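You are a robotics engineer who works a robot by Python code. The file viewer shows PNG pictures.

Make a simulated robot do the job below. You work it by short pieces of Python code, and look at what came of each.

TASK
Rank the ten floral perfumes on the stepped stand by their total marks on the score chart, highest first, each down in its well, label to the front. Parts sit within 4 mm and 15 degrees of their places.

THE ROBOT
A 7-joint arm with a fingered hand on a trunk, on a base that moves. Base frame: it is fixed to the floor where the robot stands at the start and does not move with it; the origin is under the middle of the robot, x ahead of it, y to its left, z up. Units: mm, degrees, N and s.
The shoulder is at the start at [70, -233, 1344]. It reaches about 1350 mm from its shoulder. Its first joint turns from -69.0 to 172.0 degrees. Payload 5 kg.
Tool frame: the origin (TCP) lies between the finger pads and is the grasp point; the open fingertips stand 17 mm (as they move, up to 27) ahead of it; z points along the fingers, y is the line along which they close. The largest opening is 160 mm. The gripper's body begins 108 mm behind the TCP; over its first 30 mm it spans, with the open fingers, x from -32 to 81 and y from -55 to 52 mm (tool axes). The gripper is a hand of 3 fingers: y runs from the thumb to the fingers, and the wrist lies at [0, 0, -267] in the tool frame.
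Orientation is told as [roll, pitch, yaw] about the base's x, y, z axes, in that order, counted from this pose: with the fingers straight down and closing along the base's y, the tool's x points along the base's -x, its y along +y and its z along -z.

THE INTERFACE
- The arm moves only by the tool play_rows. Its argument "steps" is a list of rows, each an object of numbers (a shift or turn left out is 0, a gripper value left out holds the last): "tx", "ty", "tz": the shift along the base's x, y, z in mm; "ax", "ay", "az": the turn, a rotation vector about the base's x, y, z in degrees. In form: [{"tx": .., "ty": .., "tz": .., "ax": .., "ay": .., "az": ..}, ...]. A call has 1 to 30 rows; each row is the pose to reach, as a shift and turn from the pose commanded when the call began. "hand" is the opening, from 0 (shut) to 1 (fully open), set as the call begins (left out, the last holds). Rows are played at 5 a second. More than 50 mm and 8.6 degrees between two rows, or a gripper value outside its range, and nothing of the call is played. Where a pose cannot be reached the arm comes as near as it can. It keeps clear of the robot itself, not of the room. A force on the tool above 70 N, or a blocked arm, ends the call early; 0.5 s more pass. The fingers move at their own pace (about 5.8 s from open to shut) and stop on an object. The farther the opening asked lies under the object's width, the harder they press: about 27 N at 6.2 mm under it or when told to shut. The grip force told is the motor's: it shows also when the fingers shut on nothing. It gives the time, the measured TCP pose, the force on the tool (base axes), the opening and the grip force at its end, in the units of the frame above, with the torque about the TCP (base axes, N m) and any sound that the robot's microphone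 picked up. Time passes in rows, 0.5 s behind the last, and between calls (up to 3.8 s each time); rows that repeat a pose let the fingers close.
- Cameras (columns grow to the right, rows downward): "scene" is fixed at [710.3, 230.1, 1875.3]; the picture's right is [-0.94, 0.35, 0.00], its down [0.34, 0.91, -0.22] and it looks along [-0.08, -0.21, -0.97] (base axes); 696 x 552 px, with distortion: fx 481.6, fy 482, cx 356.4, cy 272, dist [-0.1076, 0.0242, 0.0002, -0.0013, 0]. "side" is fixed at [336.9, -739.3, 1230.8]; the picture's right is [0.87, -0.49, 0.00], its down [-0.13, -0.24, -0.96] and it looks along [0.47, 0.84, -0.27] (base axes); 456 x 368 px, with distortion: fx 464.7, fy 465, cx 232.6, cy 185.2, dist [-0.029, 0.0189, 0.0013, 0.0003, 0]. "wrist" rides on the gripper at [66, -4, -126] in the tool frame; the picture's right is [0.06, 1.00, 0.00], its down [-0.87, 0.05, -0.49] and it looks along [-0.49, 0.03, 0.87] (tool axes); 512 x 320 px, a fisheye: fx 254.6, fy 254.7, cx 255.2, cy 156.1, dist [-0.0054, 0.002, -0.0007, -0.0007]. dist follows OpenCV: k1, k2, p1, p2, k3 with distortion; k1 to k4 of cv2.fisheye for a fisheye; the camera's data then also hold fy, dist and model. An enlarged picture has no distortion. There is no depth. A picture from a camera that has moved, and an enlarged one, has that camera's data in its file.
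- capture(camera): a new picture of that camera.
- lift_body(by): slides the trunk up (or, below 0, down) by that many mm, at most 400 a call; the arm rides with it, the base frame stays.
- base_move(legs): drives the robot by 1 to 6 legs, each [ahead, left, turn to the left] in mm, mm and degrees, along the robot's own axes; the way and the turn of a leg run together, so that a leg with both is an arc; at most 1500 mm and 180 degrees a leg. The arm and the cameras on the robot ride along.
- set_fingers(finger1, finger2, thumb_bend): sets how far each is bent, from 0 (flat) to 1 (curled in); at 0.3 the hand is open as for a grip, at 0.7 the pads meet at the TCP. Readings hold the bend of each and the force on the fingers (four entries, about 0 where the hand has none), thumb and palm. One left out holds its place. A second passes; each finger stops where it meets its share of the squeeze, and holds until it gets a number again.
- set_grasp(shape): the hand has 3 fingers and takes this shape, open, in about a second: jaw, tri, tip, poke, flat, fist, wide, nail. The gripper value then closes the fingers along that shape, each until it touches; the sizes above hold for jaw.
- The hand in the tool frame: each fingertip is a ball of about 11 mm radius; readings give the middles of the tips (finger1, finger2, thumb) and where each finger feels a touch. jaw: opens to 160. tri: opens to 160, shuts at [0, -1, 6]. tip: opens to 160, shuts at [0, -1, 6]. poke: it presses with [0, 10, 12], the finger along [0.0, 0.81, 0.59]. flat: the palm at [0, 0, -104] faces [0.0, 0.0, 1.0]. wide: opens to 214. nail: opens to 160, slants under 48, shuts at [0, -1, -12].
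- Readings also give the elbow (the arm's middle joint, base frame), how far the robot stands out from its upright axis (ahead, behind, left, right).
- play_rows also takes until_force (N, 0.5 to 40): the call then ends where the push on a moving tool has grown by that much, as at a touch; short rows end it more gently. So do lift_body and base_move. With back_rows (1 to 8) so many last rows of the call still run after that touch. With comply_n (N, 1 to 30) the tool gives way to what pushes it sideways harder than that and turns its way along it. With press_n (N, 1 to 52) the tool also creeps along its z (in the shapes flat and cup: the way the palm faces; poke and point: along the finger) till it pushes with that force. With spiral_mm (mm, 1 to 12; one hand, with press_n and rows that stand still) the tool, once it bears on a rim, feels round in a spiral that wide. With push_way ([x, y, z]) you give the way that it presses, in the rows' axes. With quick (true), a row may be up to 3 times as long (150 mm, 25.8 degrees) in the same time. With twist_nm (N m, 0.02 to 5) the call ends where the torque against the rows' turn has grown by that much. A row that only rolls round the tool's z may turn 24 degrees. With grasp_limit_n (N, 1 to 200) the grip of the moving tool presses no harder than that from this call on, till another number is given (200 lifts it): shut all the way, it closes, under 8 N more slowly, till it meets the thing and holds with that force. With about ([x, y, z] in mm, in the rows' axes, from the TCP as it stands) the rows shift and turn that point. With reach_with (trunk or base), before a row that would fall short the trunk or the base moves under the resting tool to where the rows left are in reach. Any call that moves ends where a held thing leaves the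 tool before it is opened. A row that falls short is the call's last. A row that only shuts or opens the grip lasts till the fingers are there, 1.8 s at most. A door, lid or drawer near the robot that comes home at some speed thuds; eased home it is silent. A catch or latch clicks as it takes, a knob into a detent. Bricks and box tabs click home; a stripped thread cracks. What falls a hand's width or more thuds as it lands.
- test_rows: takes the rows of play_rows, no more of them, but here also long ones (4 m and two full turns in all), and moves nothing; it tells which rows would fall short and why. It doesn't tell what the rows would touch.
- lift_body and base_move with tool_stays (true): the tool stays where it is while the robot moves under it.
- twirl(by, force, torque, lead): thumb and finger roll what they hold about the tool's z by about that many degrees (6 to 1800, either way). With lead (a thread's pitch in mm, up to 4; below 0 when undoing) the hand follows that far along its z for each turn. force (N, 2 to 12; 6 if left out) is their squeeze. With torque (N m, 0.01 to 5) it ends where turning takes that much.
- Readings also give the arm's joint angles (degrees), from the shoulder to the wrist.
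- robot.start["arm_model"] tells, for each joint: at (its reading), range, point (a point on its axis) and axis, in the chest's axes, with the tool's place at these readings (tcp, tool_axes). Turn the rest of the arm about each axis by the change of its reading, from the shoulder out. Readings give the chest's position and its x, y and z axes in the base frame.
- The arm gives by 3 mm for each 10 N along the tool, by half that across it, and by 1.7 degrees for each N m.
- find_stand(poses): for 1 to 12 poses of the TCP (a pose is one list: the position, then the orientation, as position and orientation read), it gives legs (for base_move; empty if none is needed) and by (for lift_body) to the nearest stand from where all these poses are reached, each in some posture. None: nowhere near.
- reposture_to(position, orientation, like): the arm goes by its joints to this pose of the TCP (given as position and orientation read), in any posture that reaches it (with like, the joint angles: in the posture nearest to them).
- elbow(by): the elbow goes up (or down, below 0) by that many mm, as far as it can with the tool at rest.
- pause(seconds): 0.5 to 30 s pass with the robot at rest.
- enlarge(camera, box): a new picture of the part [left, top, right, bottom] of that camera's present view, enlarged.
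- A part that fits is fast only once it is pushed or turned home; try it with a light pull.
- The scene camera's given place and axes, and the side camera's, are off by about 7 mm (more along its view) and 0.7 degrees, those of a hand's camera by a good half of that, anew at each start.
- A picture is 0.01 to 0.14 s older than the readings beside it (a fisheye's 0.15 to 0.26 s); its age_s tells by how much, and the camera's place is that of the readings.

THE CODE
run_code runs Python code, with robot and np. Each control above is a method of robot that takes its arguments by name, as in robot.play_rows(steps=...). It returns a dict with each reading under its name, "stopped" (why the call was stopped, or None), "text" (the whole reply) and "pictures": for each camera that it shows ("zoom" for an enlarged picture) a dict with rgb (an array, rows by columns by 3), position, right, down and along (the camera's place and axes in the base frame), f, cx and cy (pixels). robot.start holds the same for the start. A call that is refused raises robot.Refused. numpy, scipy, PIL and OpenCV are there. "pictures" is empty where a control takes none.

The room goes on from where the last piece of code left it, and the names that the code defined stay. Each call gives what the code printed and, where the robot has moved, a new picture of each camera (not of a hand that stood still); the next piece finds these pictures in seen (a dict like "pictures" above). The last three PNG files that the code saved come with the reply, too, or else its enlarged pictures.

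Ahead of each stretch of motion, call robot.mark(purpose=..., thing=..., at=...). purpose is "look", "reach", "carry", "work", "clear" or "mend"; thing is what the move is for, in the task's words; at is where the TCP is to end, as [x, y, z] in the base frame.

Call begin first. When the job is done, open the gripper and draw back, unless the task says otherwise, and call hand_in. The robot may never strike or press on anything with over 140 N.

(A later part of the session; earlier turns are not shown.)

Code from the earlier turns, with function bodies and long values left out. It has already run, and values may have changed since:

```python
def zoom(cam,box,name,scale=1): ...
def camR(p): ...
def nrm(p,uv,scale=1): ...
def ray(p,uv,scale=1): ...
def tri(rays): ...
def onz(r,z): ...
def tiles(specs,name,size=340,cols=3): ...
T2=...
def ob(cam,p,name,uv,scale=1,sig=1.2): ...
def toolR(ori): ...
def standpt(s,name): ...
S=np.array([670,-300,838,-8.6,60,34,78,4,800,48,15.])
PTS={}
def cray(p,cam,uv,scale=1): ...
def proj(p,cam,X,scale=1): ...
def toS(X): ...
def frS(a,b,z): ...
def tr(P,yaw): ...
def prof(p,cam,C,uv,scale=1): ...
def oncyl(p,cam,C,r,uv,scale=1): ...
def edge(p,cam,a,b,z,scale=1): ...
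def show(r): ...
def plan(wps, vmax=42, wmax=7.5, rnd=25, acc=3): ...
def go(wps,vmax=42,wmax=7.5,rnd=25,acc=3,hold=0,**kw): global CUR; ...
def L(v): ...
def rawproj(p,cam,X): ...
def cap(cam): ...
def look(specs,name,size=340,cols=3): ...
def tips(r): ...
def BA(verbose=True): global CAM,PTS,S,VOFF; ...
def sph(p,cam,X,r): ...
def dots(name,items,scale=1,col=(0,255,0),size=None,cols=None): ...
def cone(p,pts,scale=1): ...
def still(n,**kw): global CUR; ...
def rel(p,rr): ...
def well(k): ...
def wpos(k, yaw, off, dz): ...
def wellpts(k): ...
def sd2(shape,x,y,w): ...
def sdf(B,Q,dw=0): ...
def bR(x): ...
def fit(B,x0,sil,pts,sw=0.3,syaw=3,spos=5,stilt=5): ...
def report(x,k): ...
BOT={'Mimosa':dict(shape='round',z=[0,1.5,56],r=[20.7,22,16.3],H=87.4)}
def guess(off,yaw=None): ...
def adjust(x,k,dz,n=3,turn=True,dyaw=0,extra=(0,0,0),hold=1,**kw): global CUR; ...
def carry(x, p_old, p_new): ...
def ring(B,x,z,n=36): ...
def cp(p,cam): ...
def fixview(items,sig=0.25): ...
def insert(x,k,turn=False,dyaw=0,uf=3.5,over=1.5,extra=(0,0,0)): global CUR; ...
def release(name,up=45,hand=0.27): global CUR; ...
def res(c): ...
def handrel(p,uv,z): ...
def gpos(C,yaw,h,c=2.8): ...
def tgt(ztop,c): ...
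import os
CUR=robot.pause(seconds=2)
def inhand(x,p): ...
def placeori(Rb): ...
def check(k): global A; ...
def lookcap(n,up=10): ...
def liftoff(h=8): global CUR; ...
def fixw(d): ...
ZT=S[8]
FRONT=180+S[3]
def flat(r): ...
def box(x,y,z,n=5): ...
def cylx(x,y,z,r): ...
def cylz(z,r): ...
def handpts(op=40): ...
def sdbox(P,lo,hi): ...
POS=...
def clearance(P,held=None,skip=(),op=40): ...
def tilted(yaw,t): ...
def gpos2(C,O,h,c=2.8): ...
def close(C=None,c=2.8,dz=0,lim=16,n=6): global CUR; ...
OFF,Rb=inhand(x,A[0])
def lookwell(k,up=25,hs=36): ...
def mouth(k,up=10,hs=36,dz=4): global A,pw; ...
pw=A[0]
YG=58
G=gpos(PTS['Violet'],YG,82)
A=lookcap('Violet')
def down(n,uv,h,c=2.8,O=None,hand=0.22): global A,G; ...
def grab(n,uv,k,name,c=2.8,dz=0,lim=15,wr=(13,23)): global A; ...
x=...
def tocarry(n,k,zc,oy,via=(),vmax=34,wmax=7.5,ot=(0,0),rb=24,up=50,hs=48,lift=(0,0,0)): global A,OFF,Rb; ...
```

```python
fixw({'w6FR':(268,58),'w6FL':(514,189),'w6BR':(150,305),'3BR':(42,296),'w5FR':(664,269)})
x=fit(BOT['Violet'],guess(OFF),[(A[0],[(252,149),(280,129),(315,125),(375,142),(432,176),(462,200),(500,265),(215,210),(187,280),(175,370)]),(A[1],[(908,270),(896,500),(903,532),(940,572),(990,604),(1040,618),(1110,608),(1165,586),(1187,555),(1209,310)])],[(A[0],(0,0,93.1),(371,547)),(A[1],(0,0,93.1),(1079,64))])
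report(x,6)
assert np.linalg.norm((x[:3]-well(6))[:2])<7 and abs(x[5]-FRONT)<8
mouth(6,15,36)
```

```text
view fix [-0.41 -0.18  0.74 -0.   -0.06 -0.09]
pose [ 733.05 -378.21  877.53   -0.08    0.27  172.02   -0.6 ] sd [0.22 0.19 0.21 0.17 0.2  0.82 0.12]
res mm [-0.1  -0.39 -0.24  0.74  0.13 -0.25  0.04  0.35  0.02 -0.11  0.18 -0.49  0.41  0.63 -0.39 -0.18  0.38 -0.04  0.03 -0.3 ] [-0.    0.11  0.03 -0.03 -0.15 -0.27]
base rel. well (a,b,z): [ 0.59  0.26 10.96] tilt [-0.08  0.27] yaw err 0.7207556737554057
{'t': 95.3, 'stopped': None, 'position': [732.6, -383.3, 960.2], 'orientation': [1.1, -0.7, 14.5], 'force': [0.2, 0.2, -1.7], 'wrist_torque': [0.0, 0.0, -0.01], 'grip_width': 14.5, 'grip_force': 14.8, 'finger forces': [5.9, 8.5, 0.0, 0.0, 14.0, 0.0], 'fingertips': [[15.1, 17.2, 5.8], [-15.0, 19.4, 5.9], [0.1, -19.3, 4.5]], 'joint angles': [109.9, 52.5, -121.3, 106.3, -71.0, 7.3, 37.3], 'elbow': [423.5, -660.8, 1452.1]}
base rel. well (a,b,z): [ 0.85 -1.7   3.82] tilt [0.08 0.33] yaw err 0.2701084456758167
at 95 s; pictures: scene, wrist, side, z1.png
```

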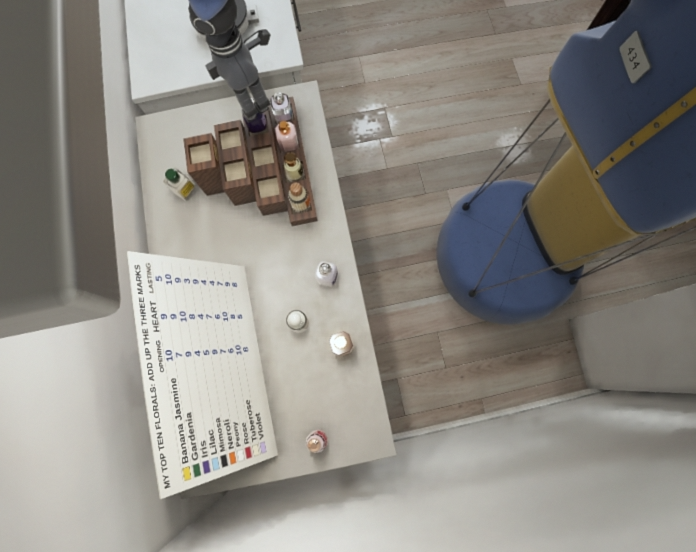

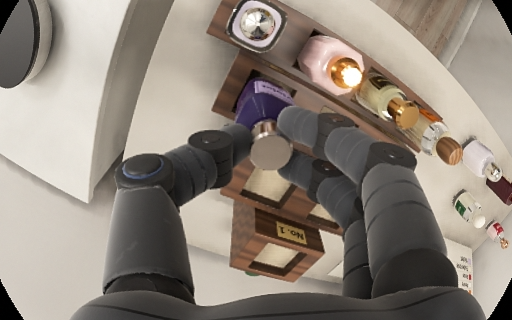

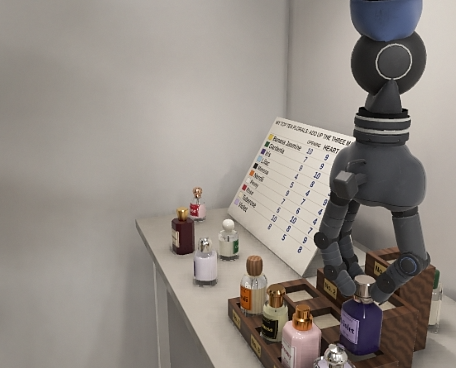

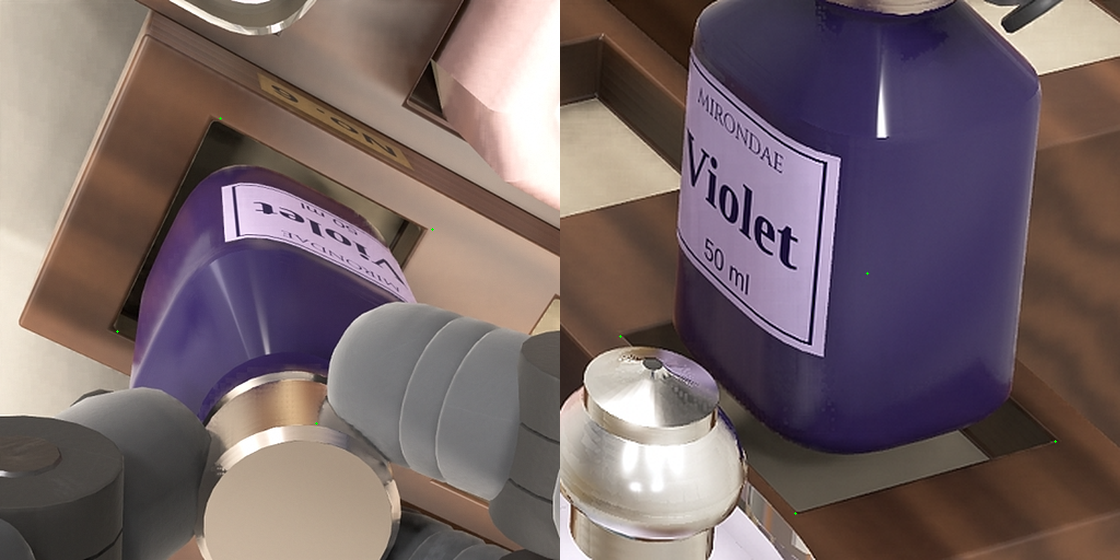

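```python
def seat(k,corners):
    global x,pw
    fixw(corners);x=carry(x,pw,A[0]);report(x,k);pw=A[0]
    assert np.linalg.norm((x[:3]-well(k))[:2])<3.5
    insert(x,k,over=2.5,uf=4);check(k);os.replace('z1.png','z2.png')
    z=carry(x,pw,A[0])[2]-well(k)[2];assert z<-9,z
def reach(n,name,yaw,h,via,vmax=42,wmax=7.5,O=None,above=30):
    global YG,A,G
    YG=yaw;O=[0,0,yaw] if O is None else O;G=gpos2(PTS[n],O,h)
    robot.mark(purpose='reach',thing=name+' perfume',at=L(G))
    wps=via(G,np.array(CUR['position']))+[(G+[0,0,above],O)]
    P=plan(wps,vmax=vmax,wmax=wmax)[1]
    assert clearance(np.vstack([P,np.r_[G,O]]),skip=[name.split()[0]])>8
    go(wps,vmax=vmax,wmax=wmax,hold=2,hand=0.25)
    A=lookcap(n);dots('z1.png',[(a,a['cam'],PTS[n]) for a in A])
seat(6,{'w6FR':(214,116),'w6FL':(427,228),'w6BR':(111,329),'3BR':(19,323)})
POS['Violet']=well(6)-[0,0,S[10]]
release('Violet',up=40,hand=0.25)
reach('Rose','Rose',36,78.5,lambda G,p:[(p+[12,70,12],17),(G+[-10,-50,85],35)])
```

```text
view fix [ 0.73  0.33  0.04 -0.06  0.12 -0.1 ]
base rel. well (a,b,z): [ 0.81 -0.46  4.05] tilt [0.15 0.29] yaw err 0.41910633228562233
{'t': 97.4, 'stopped': "stopped in row 7: the force on the tool changed by as much as was asked; the commanded pose now lies on the row's line, as far along as the tool got", 'position': [732.9, -382.6, 943.4], 'orientation': [1.1, -0.6, 14.5], 'force': [0.0, 0.2, 0.2], 'wrist_torque': [-0.03, 0.01, -0.03], 'grip_width': 14.9, 'grip_force': 14.6, 'finger forces': [6.4, 8.8, 0.0, 0.0, 14.6, 0.0], 'fingertips': [[15.1, 17.2, 5.8], [-15.0, 19.4, 5.9], [0.1, -19.3, 4.5]], 'joint angles': [108.4, 52.4, -121.2, 105.9, -70.2, 6.4, 37.1], 'elbow': [427.8, -657.3, 1443.6]}
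base rel. well (a,b,z): [  0.6   -0.42 -10.67] tilt [-0.03  0.36] yaw err 0.361530159761827
{'t': 100.2, 'stopped': None, 'position': [733.2, -380.6, 983.9], 'orientation': [1.1, -0.7, 14.5], 'force': [0.0, 1.0, 0.4], 'wrist_torque': [-0.01, -0.03, -0.03], 'grip_width': 40.0, 'grip_force': 0.1, 'finger forces': [0.0, 0.0, 0.1, 0.0, 0.0, 0.0], 'fingertips': [[14.7, 30.6, 6.0], [-14.4, 31.6, 5.9], [0.1, -31.5, 5.2]], 'joint angles': [110.9, 52.8, -119.6, 106.6, -73.2, 8.4, 37.5], 'elbow': [418.8, -663.3, 1458.5]}
{'hand-Violet': 14}
22 rows
{'t': 105.4, 'stopped': None, 'position': [841.6, 319.4, 913.3], 'orientation': [0.0, -0.2, 35.6], 'force': [-0.1, -0.6, -0.1], 'wrist_torque': [0.01, -0.03, 0.02], 'grip_width': 40.0, 'grip_force': 0.2, 'finger forces': [0.0, 0.0, 0.0, 0.0, 0.1, 0.1], 'fingertips': [[14.7, 30.6, 6.0], [-14.4, 31.6, 5.9], [0.1, -31.5, 5.2]], 'joint angles': [96.5, -18.7, -116.8, 50.6, -70.6, 22.3, 36.1], 'elbow': [591.6, -25.2, 1385.1]}
at 105 s; pictures: scene, wrist, side, z2.png, z1.png
```

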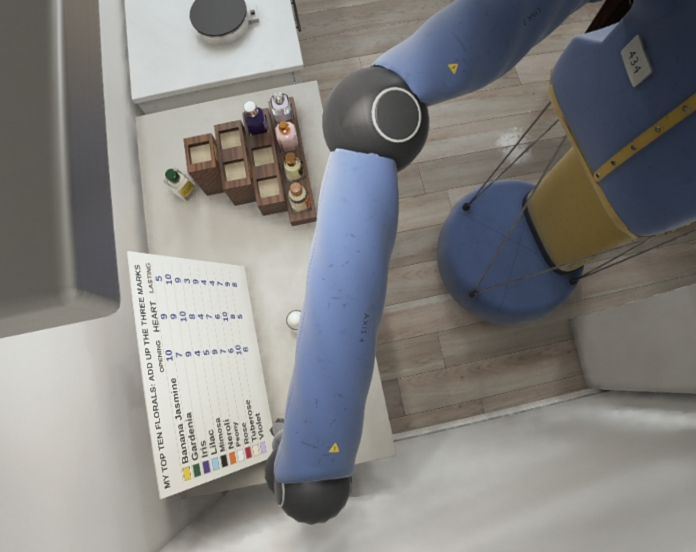

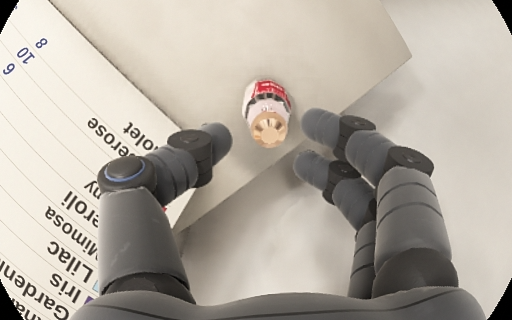

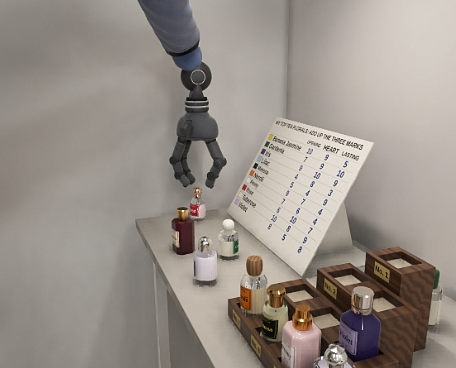

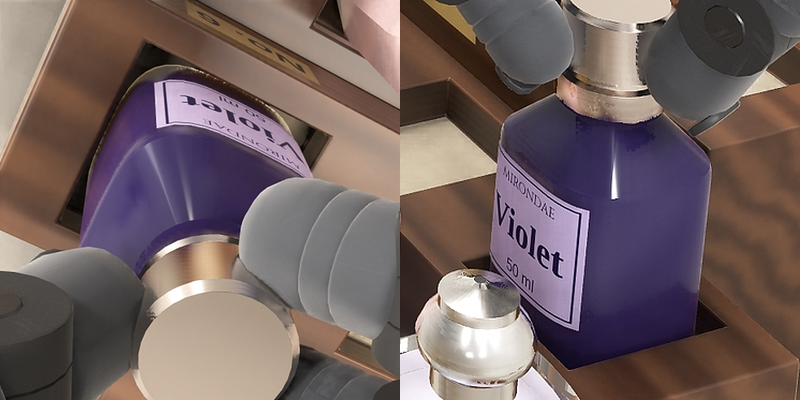

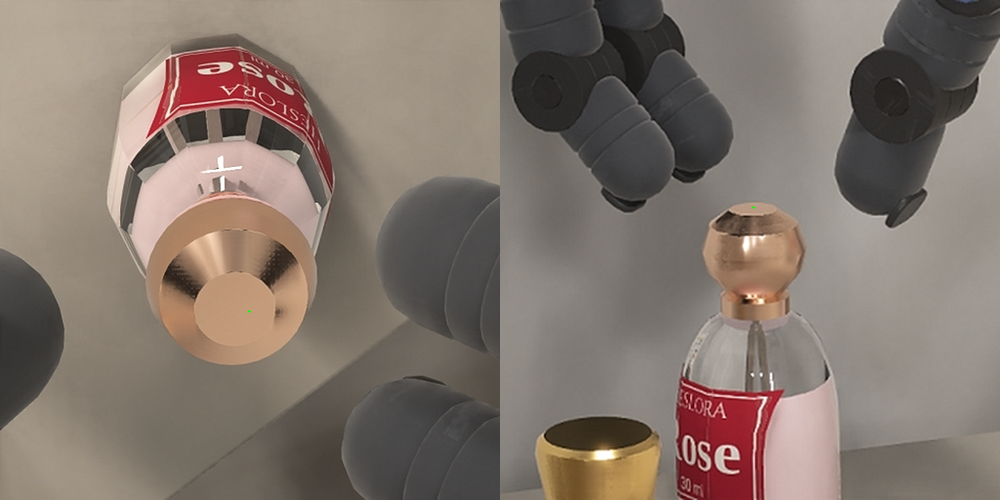

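```python
Cr=onz(cray(A[0],'wrist',(234,309)),PTS['Rose'][2])
print('label',oncyl(A[0],'wrist',Cr,21,(283,76)),oncyl(A[0],'wrist',Cr,21.5,(167,56)),oncyl(A[0],'wrist',Cr,19.5,(145,140)),oncyl(A[0],'wrist',Cr,19.5,(332,185)))
down('Rose',(234,309),77)
```

```text
label (181.5, 19.5, np.True_) (246.7, 13.5, np.True_) (264.2, 52.5, np.True_) (152.8, 58.8, np.False_)
[841.29 324.12 891.54] [840.23 326.63 891.54]
5 rows
{'t': 106.5, 'stopped': None, 'position': [841.2, 324.1, 883.8], 'orientation': [0.0, -0.1, 36.2], 'force': [0.1, 1.4, 0.0], 'wrist_torque': [0.02, 0.0, -0.01], 'grip_width': 33.8, 'grip_force': 0.1, 'finger forces': [0.0, 0.1, 0.1, 0.0, 0.0, 0.1], 'fingertips': [[15.3, 28.4, 7.8], [-14.9, 27.8, 6.0], [0.1, -29.5, 5.2]], 'joint angles': [94.3, -19.8, -118.0, 48.4, -69.7, 21.8, 35.1], 'elbow': [587.5, -12.2, 1362.1]}
[842.45 322.49 882.4 ] [220.4  251.11]
at 107 s; pictures: scene, wrist, side, z1.png
```

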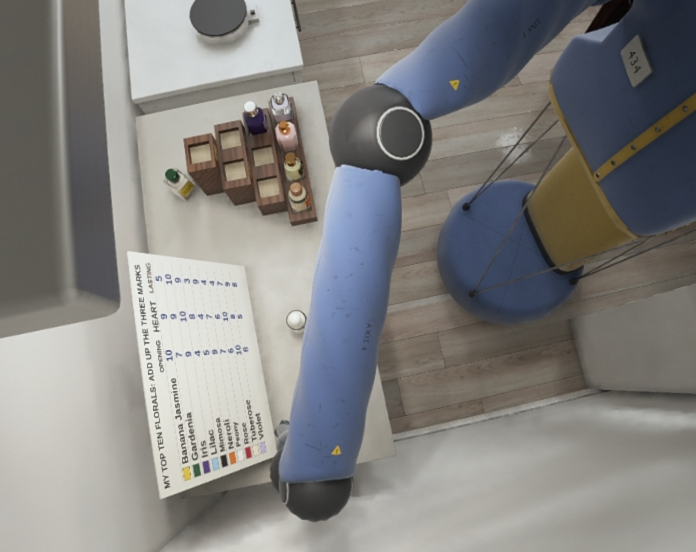

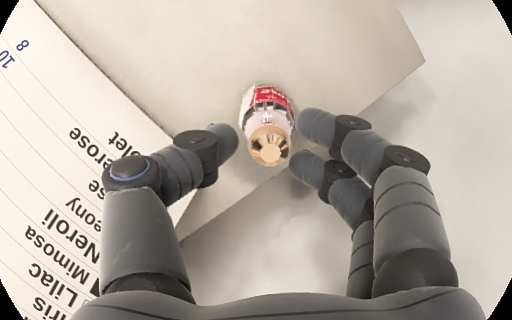

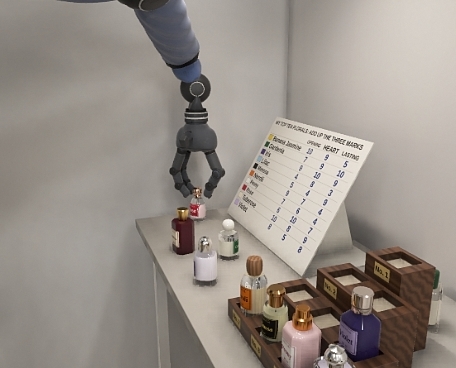

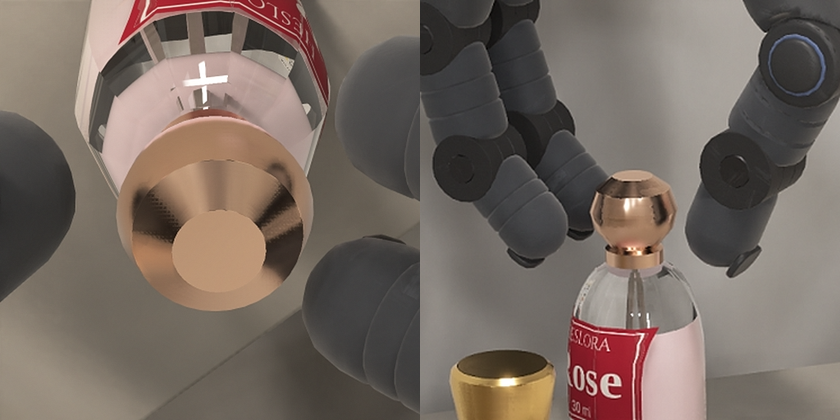

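```python
grab('Rose',(219,252),5,'Rose',lim=14)
```

```text
nudge [ 0.19 -0.07]
{'t': 108.9, 'stopped': None, 'position': [840.7, 325.0, 883.4], 'orientation': [0.0, -0.1, 36.2], 'force': [1.2, 0.7, 0.3], 'wrist_torque': [0.01, 0.0, 0.0], 'grip_width': 13.9, 'grip_force': 14.3, 'finger forces': [5.9, 6.3, 0.1, 0.0, 12.3, 0.0], 'fingertips': [[14.8, 15.9, 6.0], [-14.4, 17.9, 5.9], [-0.3, -18.3, 3.5]], 'joint angles': [94.2, -19.8, -118.0, 48.4, -69.6, 21.7, 35.1], 'elbow': [587.5, -12.2, 1362.1]}
[-0.11, 0.04, -0.02] [[9.0, 10.8, 3.9], [-10.3, 11.6, 4.0], [-2.3, -8.9, 1.8]]
{'t': 110.3, 'stopped': None, 'position': [841.1, 324.1, 891.9], 'orientation': [0.0, -0.1, 36.2], 'force': [0.3, -0.1, -1.4], 'wrist_torque': [-0.01, 0.02, -0.03], 'grip_width': 13.9, 'grip_force': 14.1, 'finger forces': [6.0, 6.4, 0.0, 0.1, 12.2, 0.0], 'fingertips': [[14.8, 15.9, 6.0], [-14.4, 17.9, 5.9], [-0.3, -18.3, 3.5]], 'joint angles': [94.8, -19.6, -117.6, 48.8, -70.0, 21.9, 35.1], 'elbow': [583.9, -9.9, 1368.7]}
None [[8.6, 10.3, 3.6], [-9.8, 11.6, 4.4], [-2.1, -9.0, 1.8]]
at 110 s; pictures: scene, wrist, side, z1.png
```

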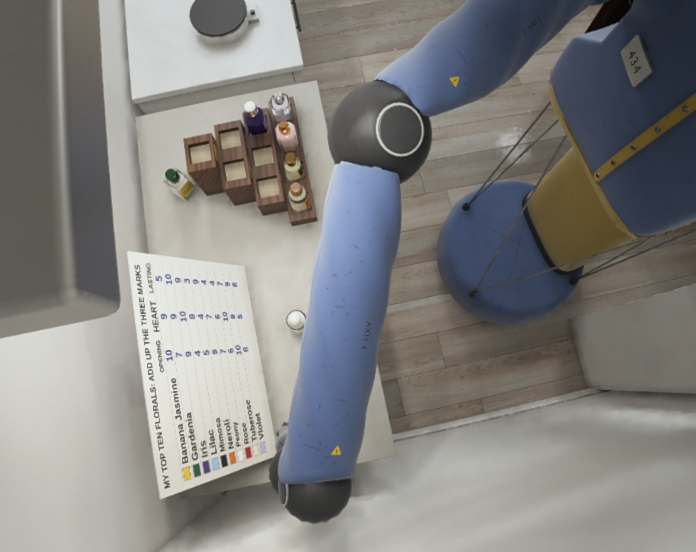

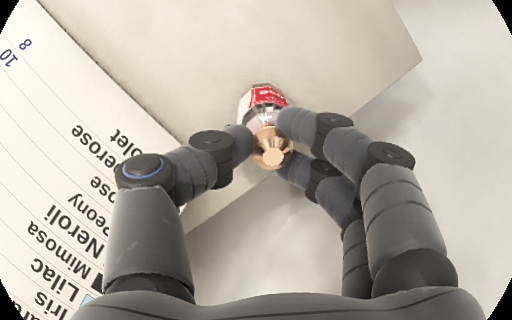

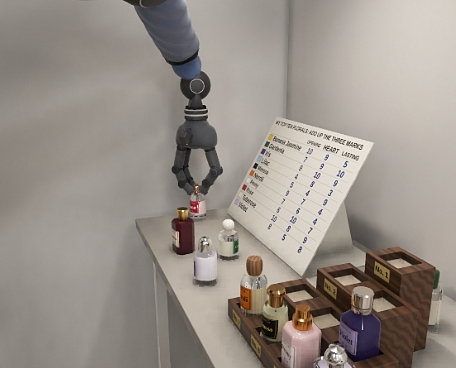

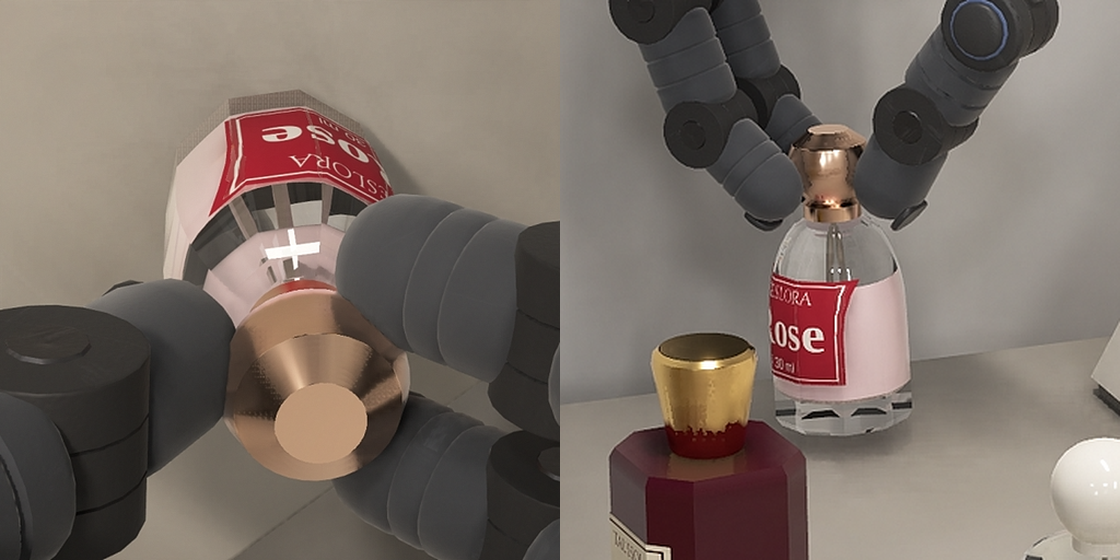

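```python
BOT['Rose']=dict(shape='round',z=[0,1,20,35,48,58,62],r=[21.3,21.9,21.8,21,19,14,10],H=91.6)
x=fit(BOT['Rose'],np.r_[PTS['Rose'][:2],ZT+12,0,0,190],[(A[0],[(177,145),(230,98),(299,89),(358,120),(385,165),(164,245)]),(A[1],[(776,420),(800,433),(835,436),(880,431),(913,412),(909,330),(903,280),(770,330),(771,280)])],[(A[0],(0,0,91.6),(321,423)),(A[1],(0,0,91.6),(827,130))])
def lab(p,uv,r):
    o,d=cray(p,p['cam'],uv);R=bR(x);o=R.T@(o-x[:3]);d=R.T@d;a=d[:2]@d[:2];b=o[:2]@d[:2];D=b*b-a*(o[:2]@o[:2]-r*r);X=o+d*(-b-np.sqrt(max(D,0)))/a
    return round(float(np.degrees(np.arctan2(X[1],X[0]))),1),round(float(X[2]),1)
print('edge',lab(A[0],(226,120),22),lab(A[1],(846,385),22),'text',lab(A[0],(352,143),21.7),lab(A[1],(784,364),21.7))
tocarry('Rose',5,1022,17,vmax=40)
```

```text
pose [841.   325.78 808.89  -1.85  -1.25 190.     0.13] sd [0.15 0.22 0.18 0.21 0.16 3.   0.11]
res mm [ 0.16 -0.13  0.02  0.34  0.36  0.04 -0.51 -0.19 -0.14  0.04 -0.12 -0.17  0.38 -0.35  0.17] [ 0.07 -0.    0.03 -0.63  0.3   0.01]
edge (56.8, 15.3) (58.3, 16.5) text (-2.2, 27.0) (2.4, 21.5)
[-0.7   0.42 81.26] [ 2.21 -0.12 17.36]
{'hand-stand': 40, 'hand-Violet': 15, 'hand-Mimosa': 38, 'bottle-stand': 7, 'bottle-Neroli': 31, 'bottle-Violet': 30, 'bottle-Mimosa': 25, 'bottle-Peony': 25}
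26 rows
{'t': 116.4, 'stopped': None, 'position': [744.4, -304.0, 958.9], 'orientation': [2.2, 0.0, 17.5], 'force': [-0.4, -0.2, -1.2], 'wrist_torque': [-0.03, -0.02, -0.01], 'grip_width': 14.2, 'grip_force': 13.9, 'finger forces': [5.8, 7.4, 0.1, 0.1, 12.9, 0.0], 'fingertips': [[14.8, 15.9, 6.0], [-14.4, 17.9, 5.9], [-0.3, -18.3, 3.5]], 'joint angles': [108.7, 45.8, -120.1, 105.9, -69.3, 9.3, 40.8], 'elbow': [467.3, -609.3, 1456.2]}
[0.11, 0.13, -1.55] [[9.3, 10.8, 3.9], [-10.3, 11.6, 4.0], [-2.1, -9.9, 1.9]]
at 116 s; pictures: scene, wrist, side, z1.png
```

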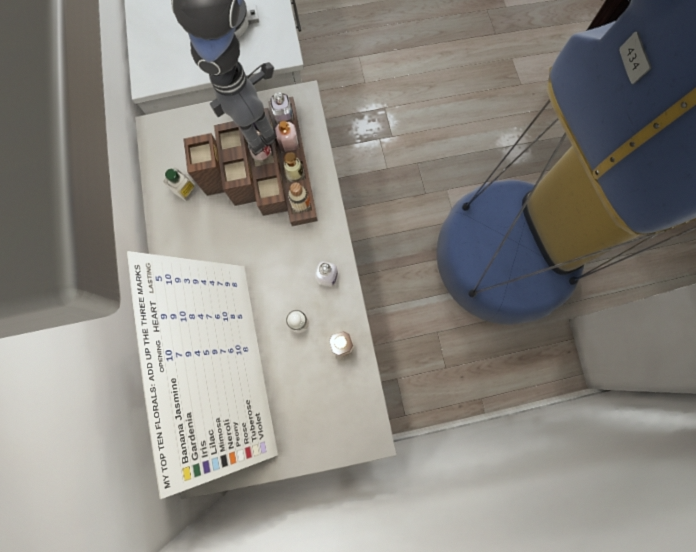

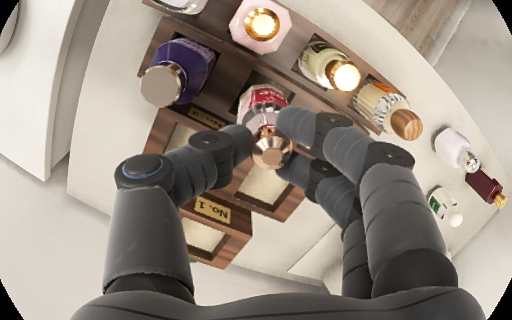

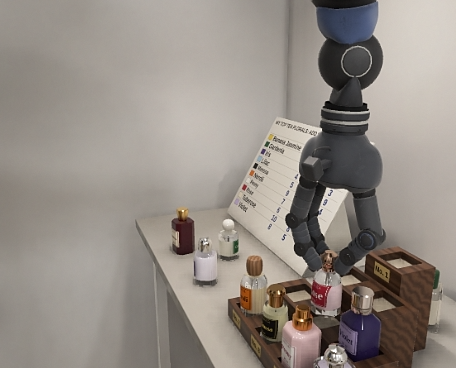

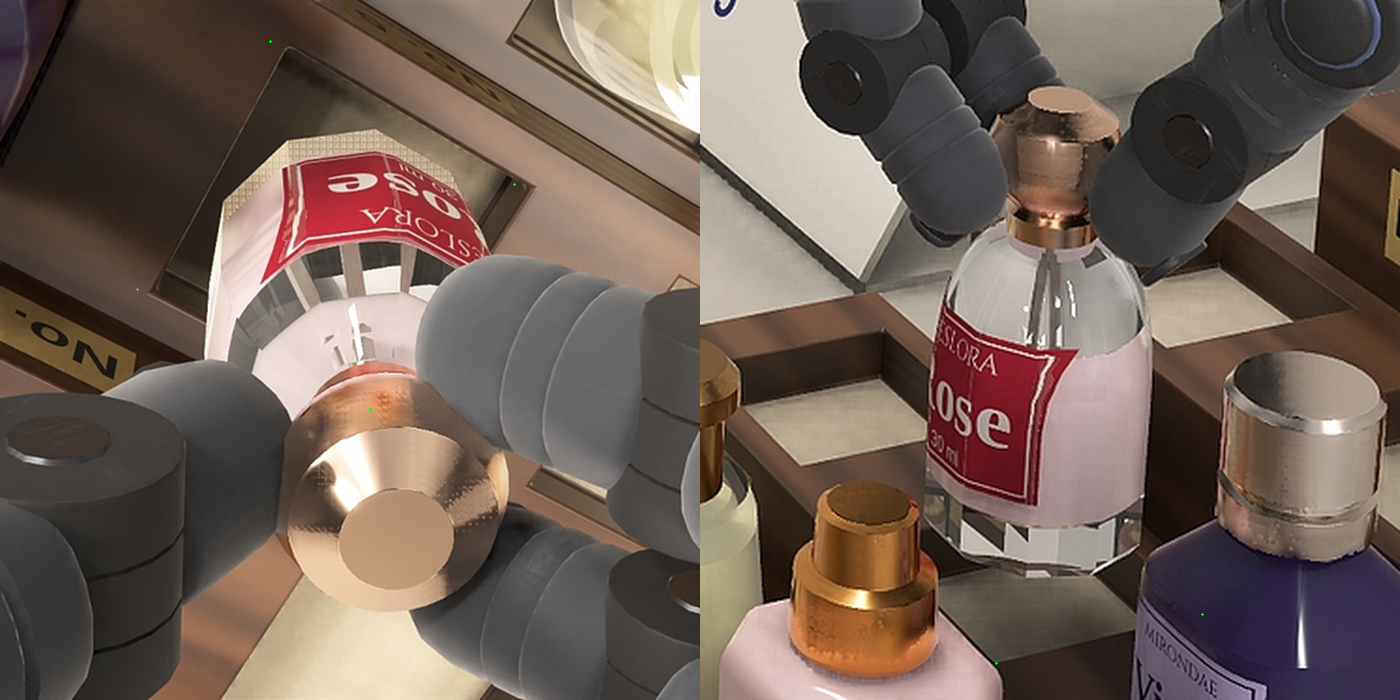

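```python
fixw({'w5FR':(287,46),'w5FL':(533,187),'w5BR':(152,294),'w4FR':(679,275)})
x=fit(BOT['Rose'],guess(OFF),[(A[0],[(223,200),(287,140),(374,129),(449,167),(478,225),(207,320)]),(A[1],[(925,520),(957,559),(1022,576),(1092,573),(1142,543),(1148,450),(1151,350),(927,430),(935,330)])],[(A[0],(0,0,91.6),(396,539)),(A[1],(0,0,91.6),(1059,99))])
report(x,5);print('edge',lab(A[0],(283,167),22),lab(A[1],(1039,507),22))
assert np.linalg.norm((x[:3]-well(5))[:2])<7
mouth(5,15,36)
```

```text
view fix [-1.65 -0.41  0.13  0.04 -0.22  0.01]
pose [ 743.21 -301.19  879.58    0.99   -0.73  171.3    -0.2 ] sd [0.22 0.23 0.26 0.2  0.24 3.   0.13]
res mm [ 0.56  0.04 -0.41 -0.2  -0.94  0.43  0.25  0.58 -0.24 -0.49 -0.15 -0.77  0.    0.1   1.02] [-0.04 -0.47 -0.17 -0.28  0.36  0.17]
base rel. well (a,b,z): [-1.02  0.23 13.  ] tilt [ 0.99 -0.73] yaw err -1.5631940186722204e-12
edge (58.4, 17.2) (58.2, 16.3)
{'t': 117.4, 'stopped': None, 'position': [746.8, -303.2, 948.4], 'orientation': [1.3, 0.9, 17.5], 'force': [0.0, 0.2, -1.2], 'wrist_torque': [-0.02, 0.02, 0.03], 'grip_width': 14.2, 'grip_force': 14.6, 'finger forces': [5.8, 7.2, 0.0, 0.1, 12.9, 0.1], 'fingertips': [[14.8, 15.9, 6.0], [-14.4, 17.9, 5.9], [-0.3, -18.3, 3.5]], 'joint angles': [107.9, 44.6, -120.4, 105.0, -69.7, 8.9, 40.9], 'elbow': [479.5, -603.4, 1454.2]}
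base rel. well (a,b,z): [1.03 1.16 3.23] tilt [-0.03 -0.09] yaw err 0.18224407733964654
at 117 s; pictures: scene, wrist, side, z1.png
```

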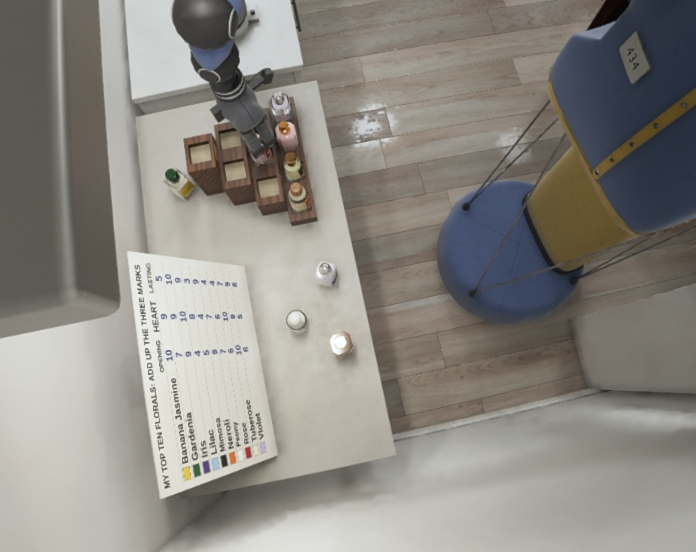

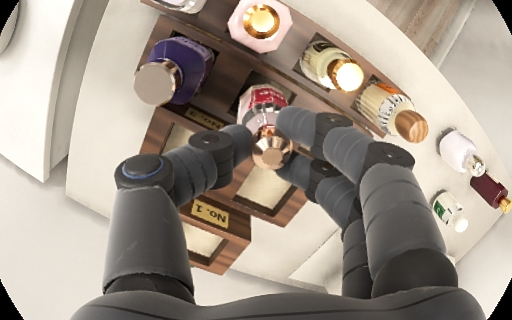

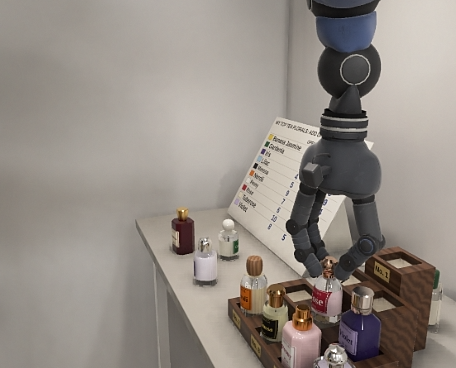

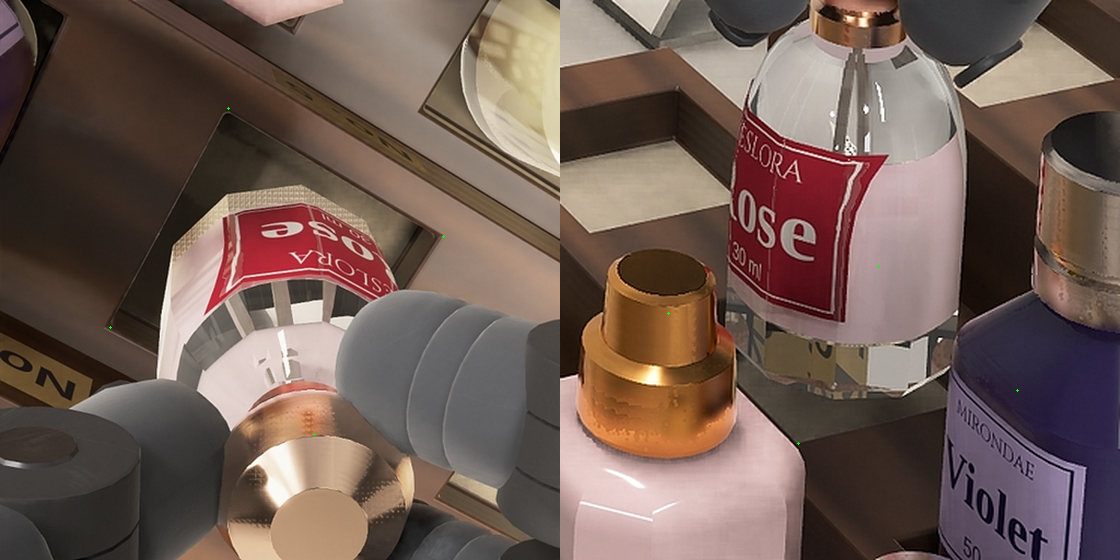

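```python
seat(5,{'w5FR':(228,111),'w5FL':(441,236),'w5BR':(108,327),'w8BR':(420,110)})
POS['Rose']=well(5)-[0,0,S[10]]
release('Rose',up=50,hand=0.22)
ob('scene',T2[2],'Banana',(177,660),1,2)
a_,b_=onz(cray(T2[2],'scene',(340,932)),ZT+1),onz(cray(T2[2],'scene',(446,803)),ZT+1)
cB=(a_+b_)/2-21.8*np.array([np.cos(np.radians(124.5)),np.sin(np.radians(124.5)),0])
o_,d_=cray(T2[2],'scene',(177,660));t_=(cB-o_)[:2]@d_[:2]/(d_[:2]@d_[:2]);PTS['Banana']=o_+t_*d_;print(cB,PTS['Banana'],toS(PTS['Banana']))
POS['Banana']=np.r_[PTS['Banana'][:2],ZT]
reach('Banana','Banana Jasmine',-9,84,lambda G,p:[(p+[45,-5,18],10),(G+[-4,0,110],-9)],vmax=30,above=36)
```

```text
view fix [ 0.07  0.1  -0.61 -0.02  0.1   0.08]
base rel. well (a,b,z): [0.67 1.52 3.87] tilt [ 0.1  -0.06] yaw err 0.15507394353332415
{'t': 119.3, 'stopped': "stopped in row 7: the force on the tool changed by as much as was asked; the commanded pose now lies on the row's line, as far along as the tool got", 'position': [743.7, -304.5, 936.3], 'orientation': [1.3, 0.9, 17.4], 'force': [-0.1, 0.7, -1.9], 'wrist_torque': [0.0, -0.01, -0.02], 'grip_width': 14.9, 'grip_force': 14.1, 'finger forces': [6.7, 8.3, 0.1, 0.1, 13.1, 0.0], 'fingertips': [[14.8, 15.1, 5.7], [-14.4, 16.3, 6.2], [-0.3, -18.3, 3.5]], 'joint angles': [106.8, 44.8, -120.4, 104.9, -69.2, 8.1, 40.7], 'elbow': [480.2, -604.4, 1448.4]}
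base rel. well (a,b,z): [-0.73 -0.48 -8.89] tilt [ 0.08 -0.02] yaw err 0.251831619120253
Traceback (most recent call last):
  File "code58", line 2, in <module>
    seat(5,{'w5FR':(228,111),'w5FL':(441,236),'w5BR':(108,327),'w8BR':(420,110)})
    ~~~~^^^^^^^^^^^^^^^^^^^^^^^^^^^^^^^^^^^^^^^^^^^^^^^^^^^^^^^^^^^^^^^^^^^^^^^^^
  File "code53", line 7, in seat
    z=carry(x,pw,A[0])[2]-well(k)[2];assert z<-9,z
                                            ^^^^
AssertionError: -8.887233261618917
at 119 s; pictures: scene, wrist, side, z2.png
```

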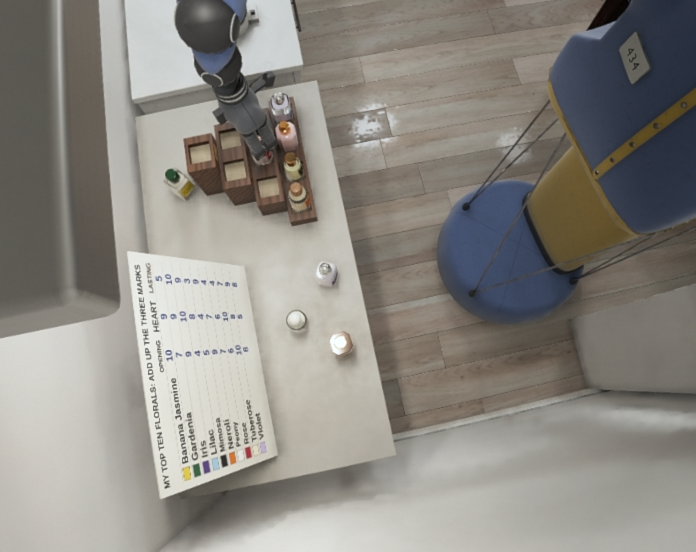

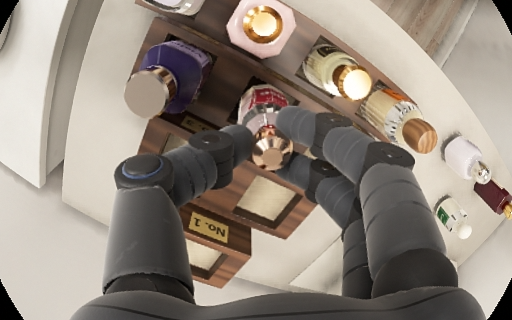

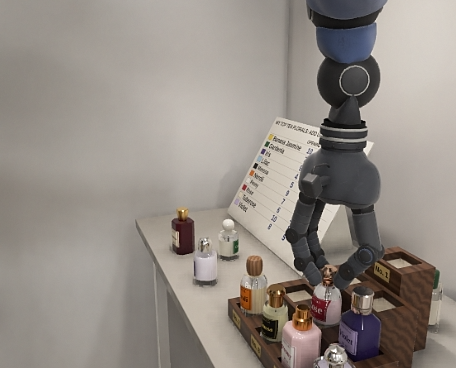

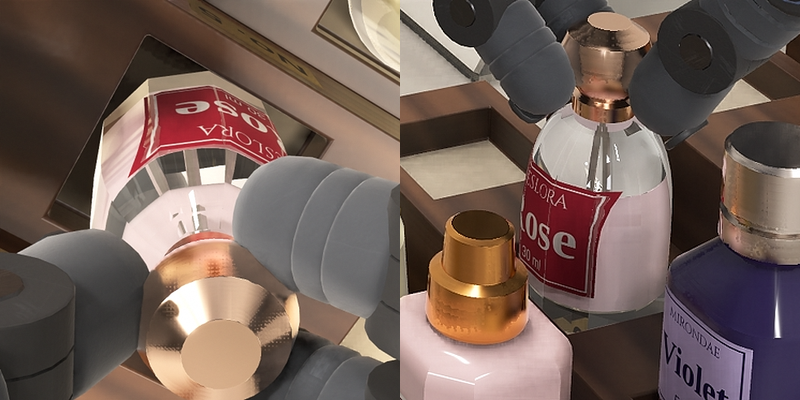

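```python
CUR=robot.play_rows(steps=[dict(tz=-1.3),dict(tz=-2.5)]);show(CUR)
POS['Rose']=well(5)-[0,0,S[10]]
release('Rose',up=50,hand=0.22)
ob('scene',T2[2],'Banana',(177,660),1,2)
a_,b_=onz(cray(T2[2],'scene',(340,932)),ZT+1),onz(cray(T2[2],'scene',(446,803)),ZT+1)
cB=(a_+b_)/2-21.8*np.array([np.cos(np.radians(124.5)),np.sin(np.radians(124.5)),0])
o_,d_=cray(T2[2],'scene',(177,660));t_=(cB-o_)[:2]@d_[:2]/(d_[:2]@d_[:2]);PTS['Banana']=o_+t_*d_;print(cB,PTS['Banana'],toS(PTS['Banana']))
assert 885<PTS['Banana'][2]<905
POS['Banana']=np.r_[PTS['Banana'][:2],ZT]
reach('Banana','Banana Jasmine',-9,84,lambda G,p:[(p+[45,-5,18],10),(G+[-4,0,110],-9)],vmax=30,above=38)
```

```text
{'t': 119.9, 'stopped': None, 'position': [744.0, -304.2, 936.1], 'orientation': [1.3, 0.9, 17.4], 'force': [-1.2, 0.2, 1.9], 'wrist_torque': [0.02, 0.03, 0.0], 'grip_width': 14.9, 'grip_force': 14.0, 'finger forces': [6.7, 7.8, 0.0, 0.0, 13.0, 0.0], 'fingertips': [[14.8, 15.1, 5.7], [-14.4, 16.3, 6.2], [-0.3, -18.3, 3.5]], 'joint angles': [106.7, 44.7, -120.4, 104.8, -69.2, 8.0, 40.7], 'elbow': [481.2, -603.5, 1444.2]}
{'t': 122.8, 'stopped': None, 'position': [744.0, -303.6, 983.8], 'orientation': [1.2, 0.8, 17.4], 'force': [0.6, -0.5, -0.4], 'wrist_torque': [0.01, 0.02, 0.01], 'grip_width': 36.2, 'grip_force': 0.0, 'finger forces': [0.1, 0.0, 0.0, 0.0, 0.0, 0.1], 'fingertips': [[15.3, 27.7, 5.7], [-14.5, 28.4, 7.0], [0.4, -28.8, 5.6]], 'joint angles': [110.1, 45.2, -118.9, 106.0, -72.2, 10.7, 41.2], 'elbow': [472.7, -610.5, 1469.0]}
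[ 948.88 -319.73  800.9 ] [ 948.41 -319.94  894.37] [266.43  12.75 894.37]
{'hand-stand': 23, 'hand-Violet': 30, 'hand-Rose': 19}
13 rows
{'t': 125.6, 'stopped': None, 'position': [948.3, -321.3, 928.0], 'orientation': [0.1, 0.1, -8.5], 'force': [-0.1, -1.2, -0.8], 'wrist_torque': [0.0, -0.02, 0.01], 'grip_width': 41.4, 'grip_force': 0.0, 'finger forces': [0.1, 0.0, 0.0, 0.0, 0.0, 0.0], 'fingertips': [[14.7, 30.8, 6.1], [-15.0, 30.5, 5.4], [-0.1, -31.6, 5.3]], 'joint angles': [100.4, 30.4, -119.1, 68.9, -70.6, 16.6, 47.7], 'elbow': [564.1, -489.7, 1413.5]}
at 126 s; pictures: scene, wrist, side, z1.png
```

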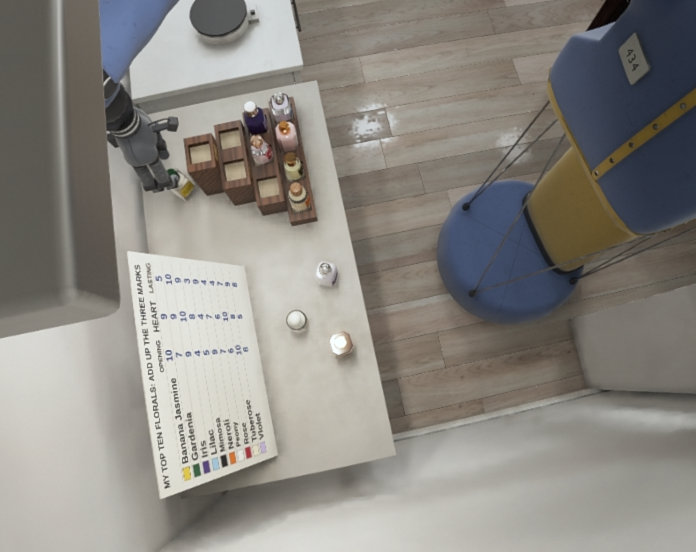

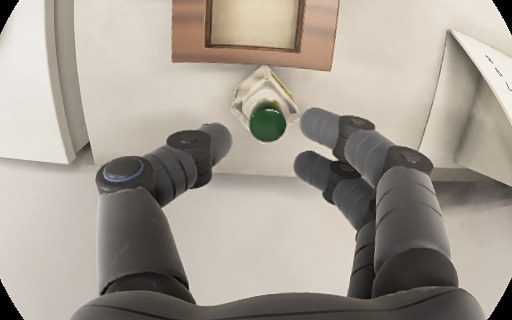

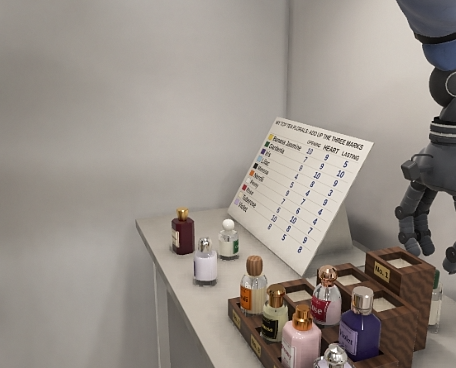

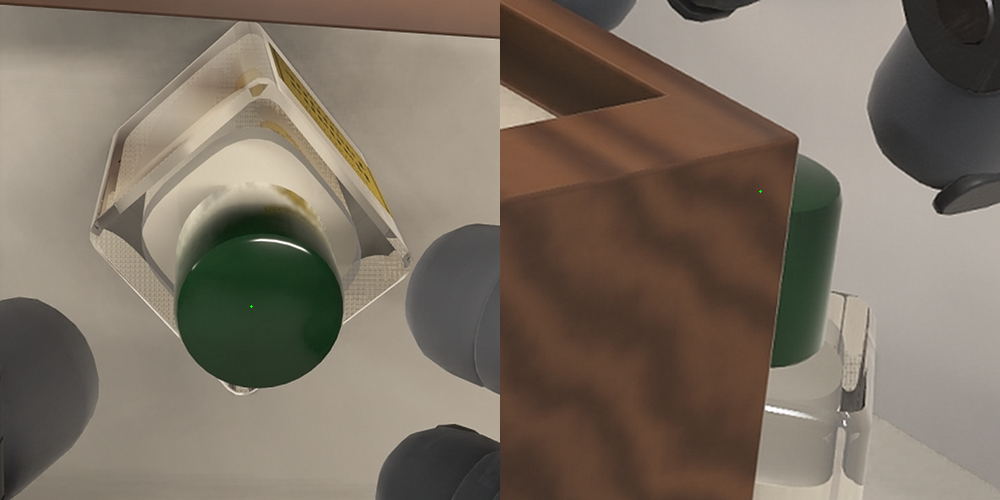

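```python
X,e=tri([cray(T2[2],'scene',(177,660)),cray(A[0],'wrist',(260,312)),cray(A[1],'side',(760,180))]);print(X,e)
assert np.linalg.norm(X-PTS['Banana'])<6
PTS['Banana']=X;POS['Banana']=np.r_[X[:2],ZT]
down('Banana',(260,312),86)
```

```text
[ 948.51 -319.04  896.01] [np.float64(0.4918007138915381), np.float64(0.45682707316811166), np.float64(0.36167394249933443)]
[ 948.07 -318.18  896.01] [ 948.51 -319.04  896.01]
5 rows
{'t': 126.8, 'stopped': None, 'position': [947.8, -323.1, 893.2], 'orientation': [0.1, 0.2, -9.0], 'force': [0.3, -1.1, 0.4], 'wrist_torque': [0.05, 0.03, 0.02], 'grip_width': 33.8, 'grip_force': 0.1, 'finger forces': [0.0, 0.1, 0.1, 0.0, 0.0, 0.0], 'fingertips': [[15.1, 27.9, 6.7], [-15.1, 28.1, 6.6], [-0.2, -28.9, 4.2]], 'joint angles': [98.3, 30.0, -120.1, 68.1, -68.2, 16.0, 48.4], 'elbow': [573.8, -485.7, 1395.9]}
[ 947.57 -321.17  891.4 ] [204.05 242.8 ]
at 127 s; pictures: scene, wrist, side, z1.png
```

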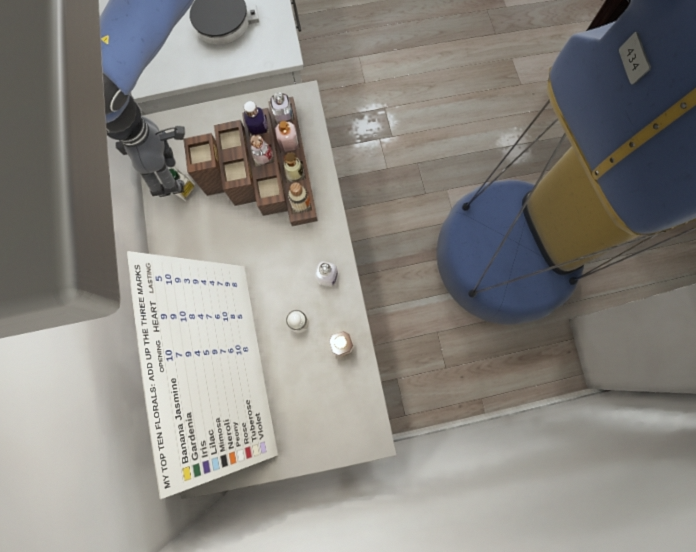

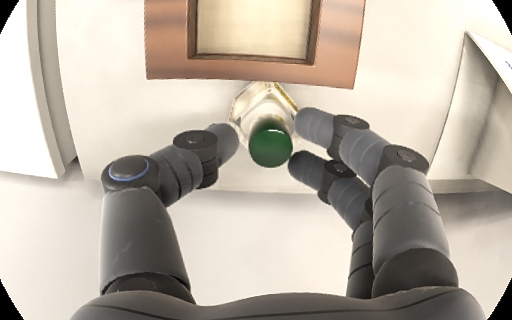

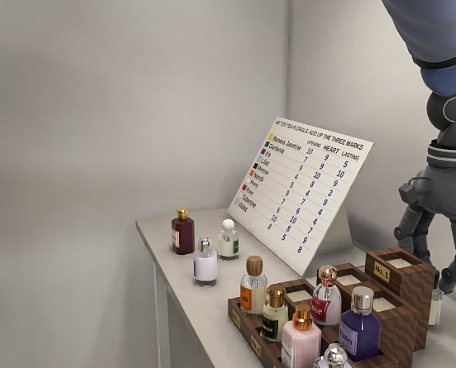

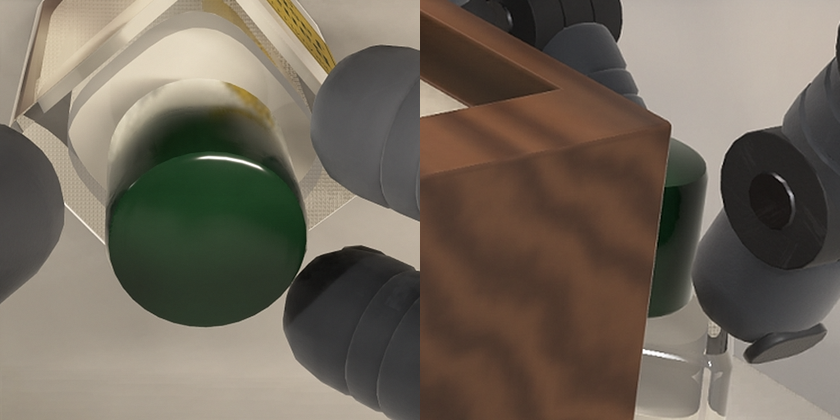

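```python
grab('Banana',(208,240),4,'Banana Jasmine',lim=15)
B3=look([('scene',PTS['Banana']-[0,0,50],24)],'z2.png',450,1)
```

```text
nudge [-0.34  0.53]
{'t': 129.0, 'stopped': None, 'position': [947.9, -322.9, 893.2], 'orientation': [0.2, 0.2, -9.1], 'force': [-0.2, 1.0, -0.4], 'wrist_torque': [0.01, 0.01, -0.04], 'grip_width': 16.8, 'grip_force': 12.1, 'finger forces': [6.3, 4.0, 0.0, 0.1, 10.1, 0.0], 'fingertips': [[14.6, 18.9, 6.2], [-15.7, 18.0, 6.0], [-0.7, -19.3, 5.1]], 'joint angles': [98.3, 30.1, -120.1, 68.1, -68.2, 16.0, 48.4], 'elbow': [573.8, -485.7, 1395.9]}
[-0.11, 0.15, -0.12] [[11.3, 11.9, 6.2], [-8.3, 13.5, 6.5], [-0.5, -9.6, 4.7]]
{'t': 130.6, 'stopped': None, 'position': [948.1, -323.3, 901.0], 'orientation': [0.2, 0.2, -9.0], 'force': [1.4, -0.1, -1.2], 'wrist_torque': [-0.04, 0.03, -0.01], 'grip_width': 16.5, 'grip_force': 15.5, 'finger forces': [8.2, 5.0, 0.0, 0.0, 12.3, 0.0], 'fingertips': [[15.2, 20.1, 7.0], [-14.7, 16.6, 5.8], [0.2, -18.8, 3.7]], 'joint angles': [98.8, 30.3, -119.9, 68.6, -68.7, 16.0, 48.5], 'elbow': [567.8, -488.7, 1403.5]}
None [[10.4, 13.7, 5.7], [-8.1, 12.7, 6.4], [-0.4, -9.5, 4.9]]
at 131 s; pictures: scene, wrist, side, z1.png, z2.png
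```

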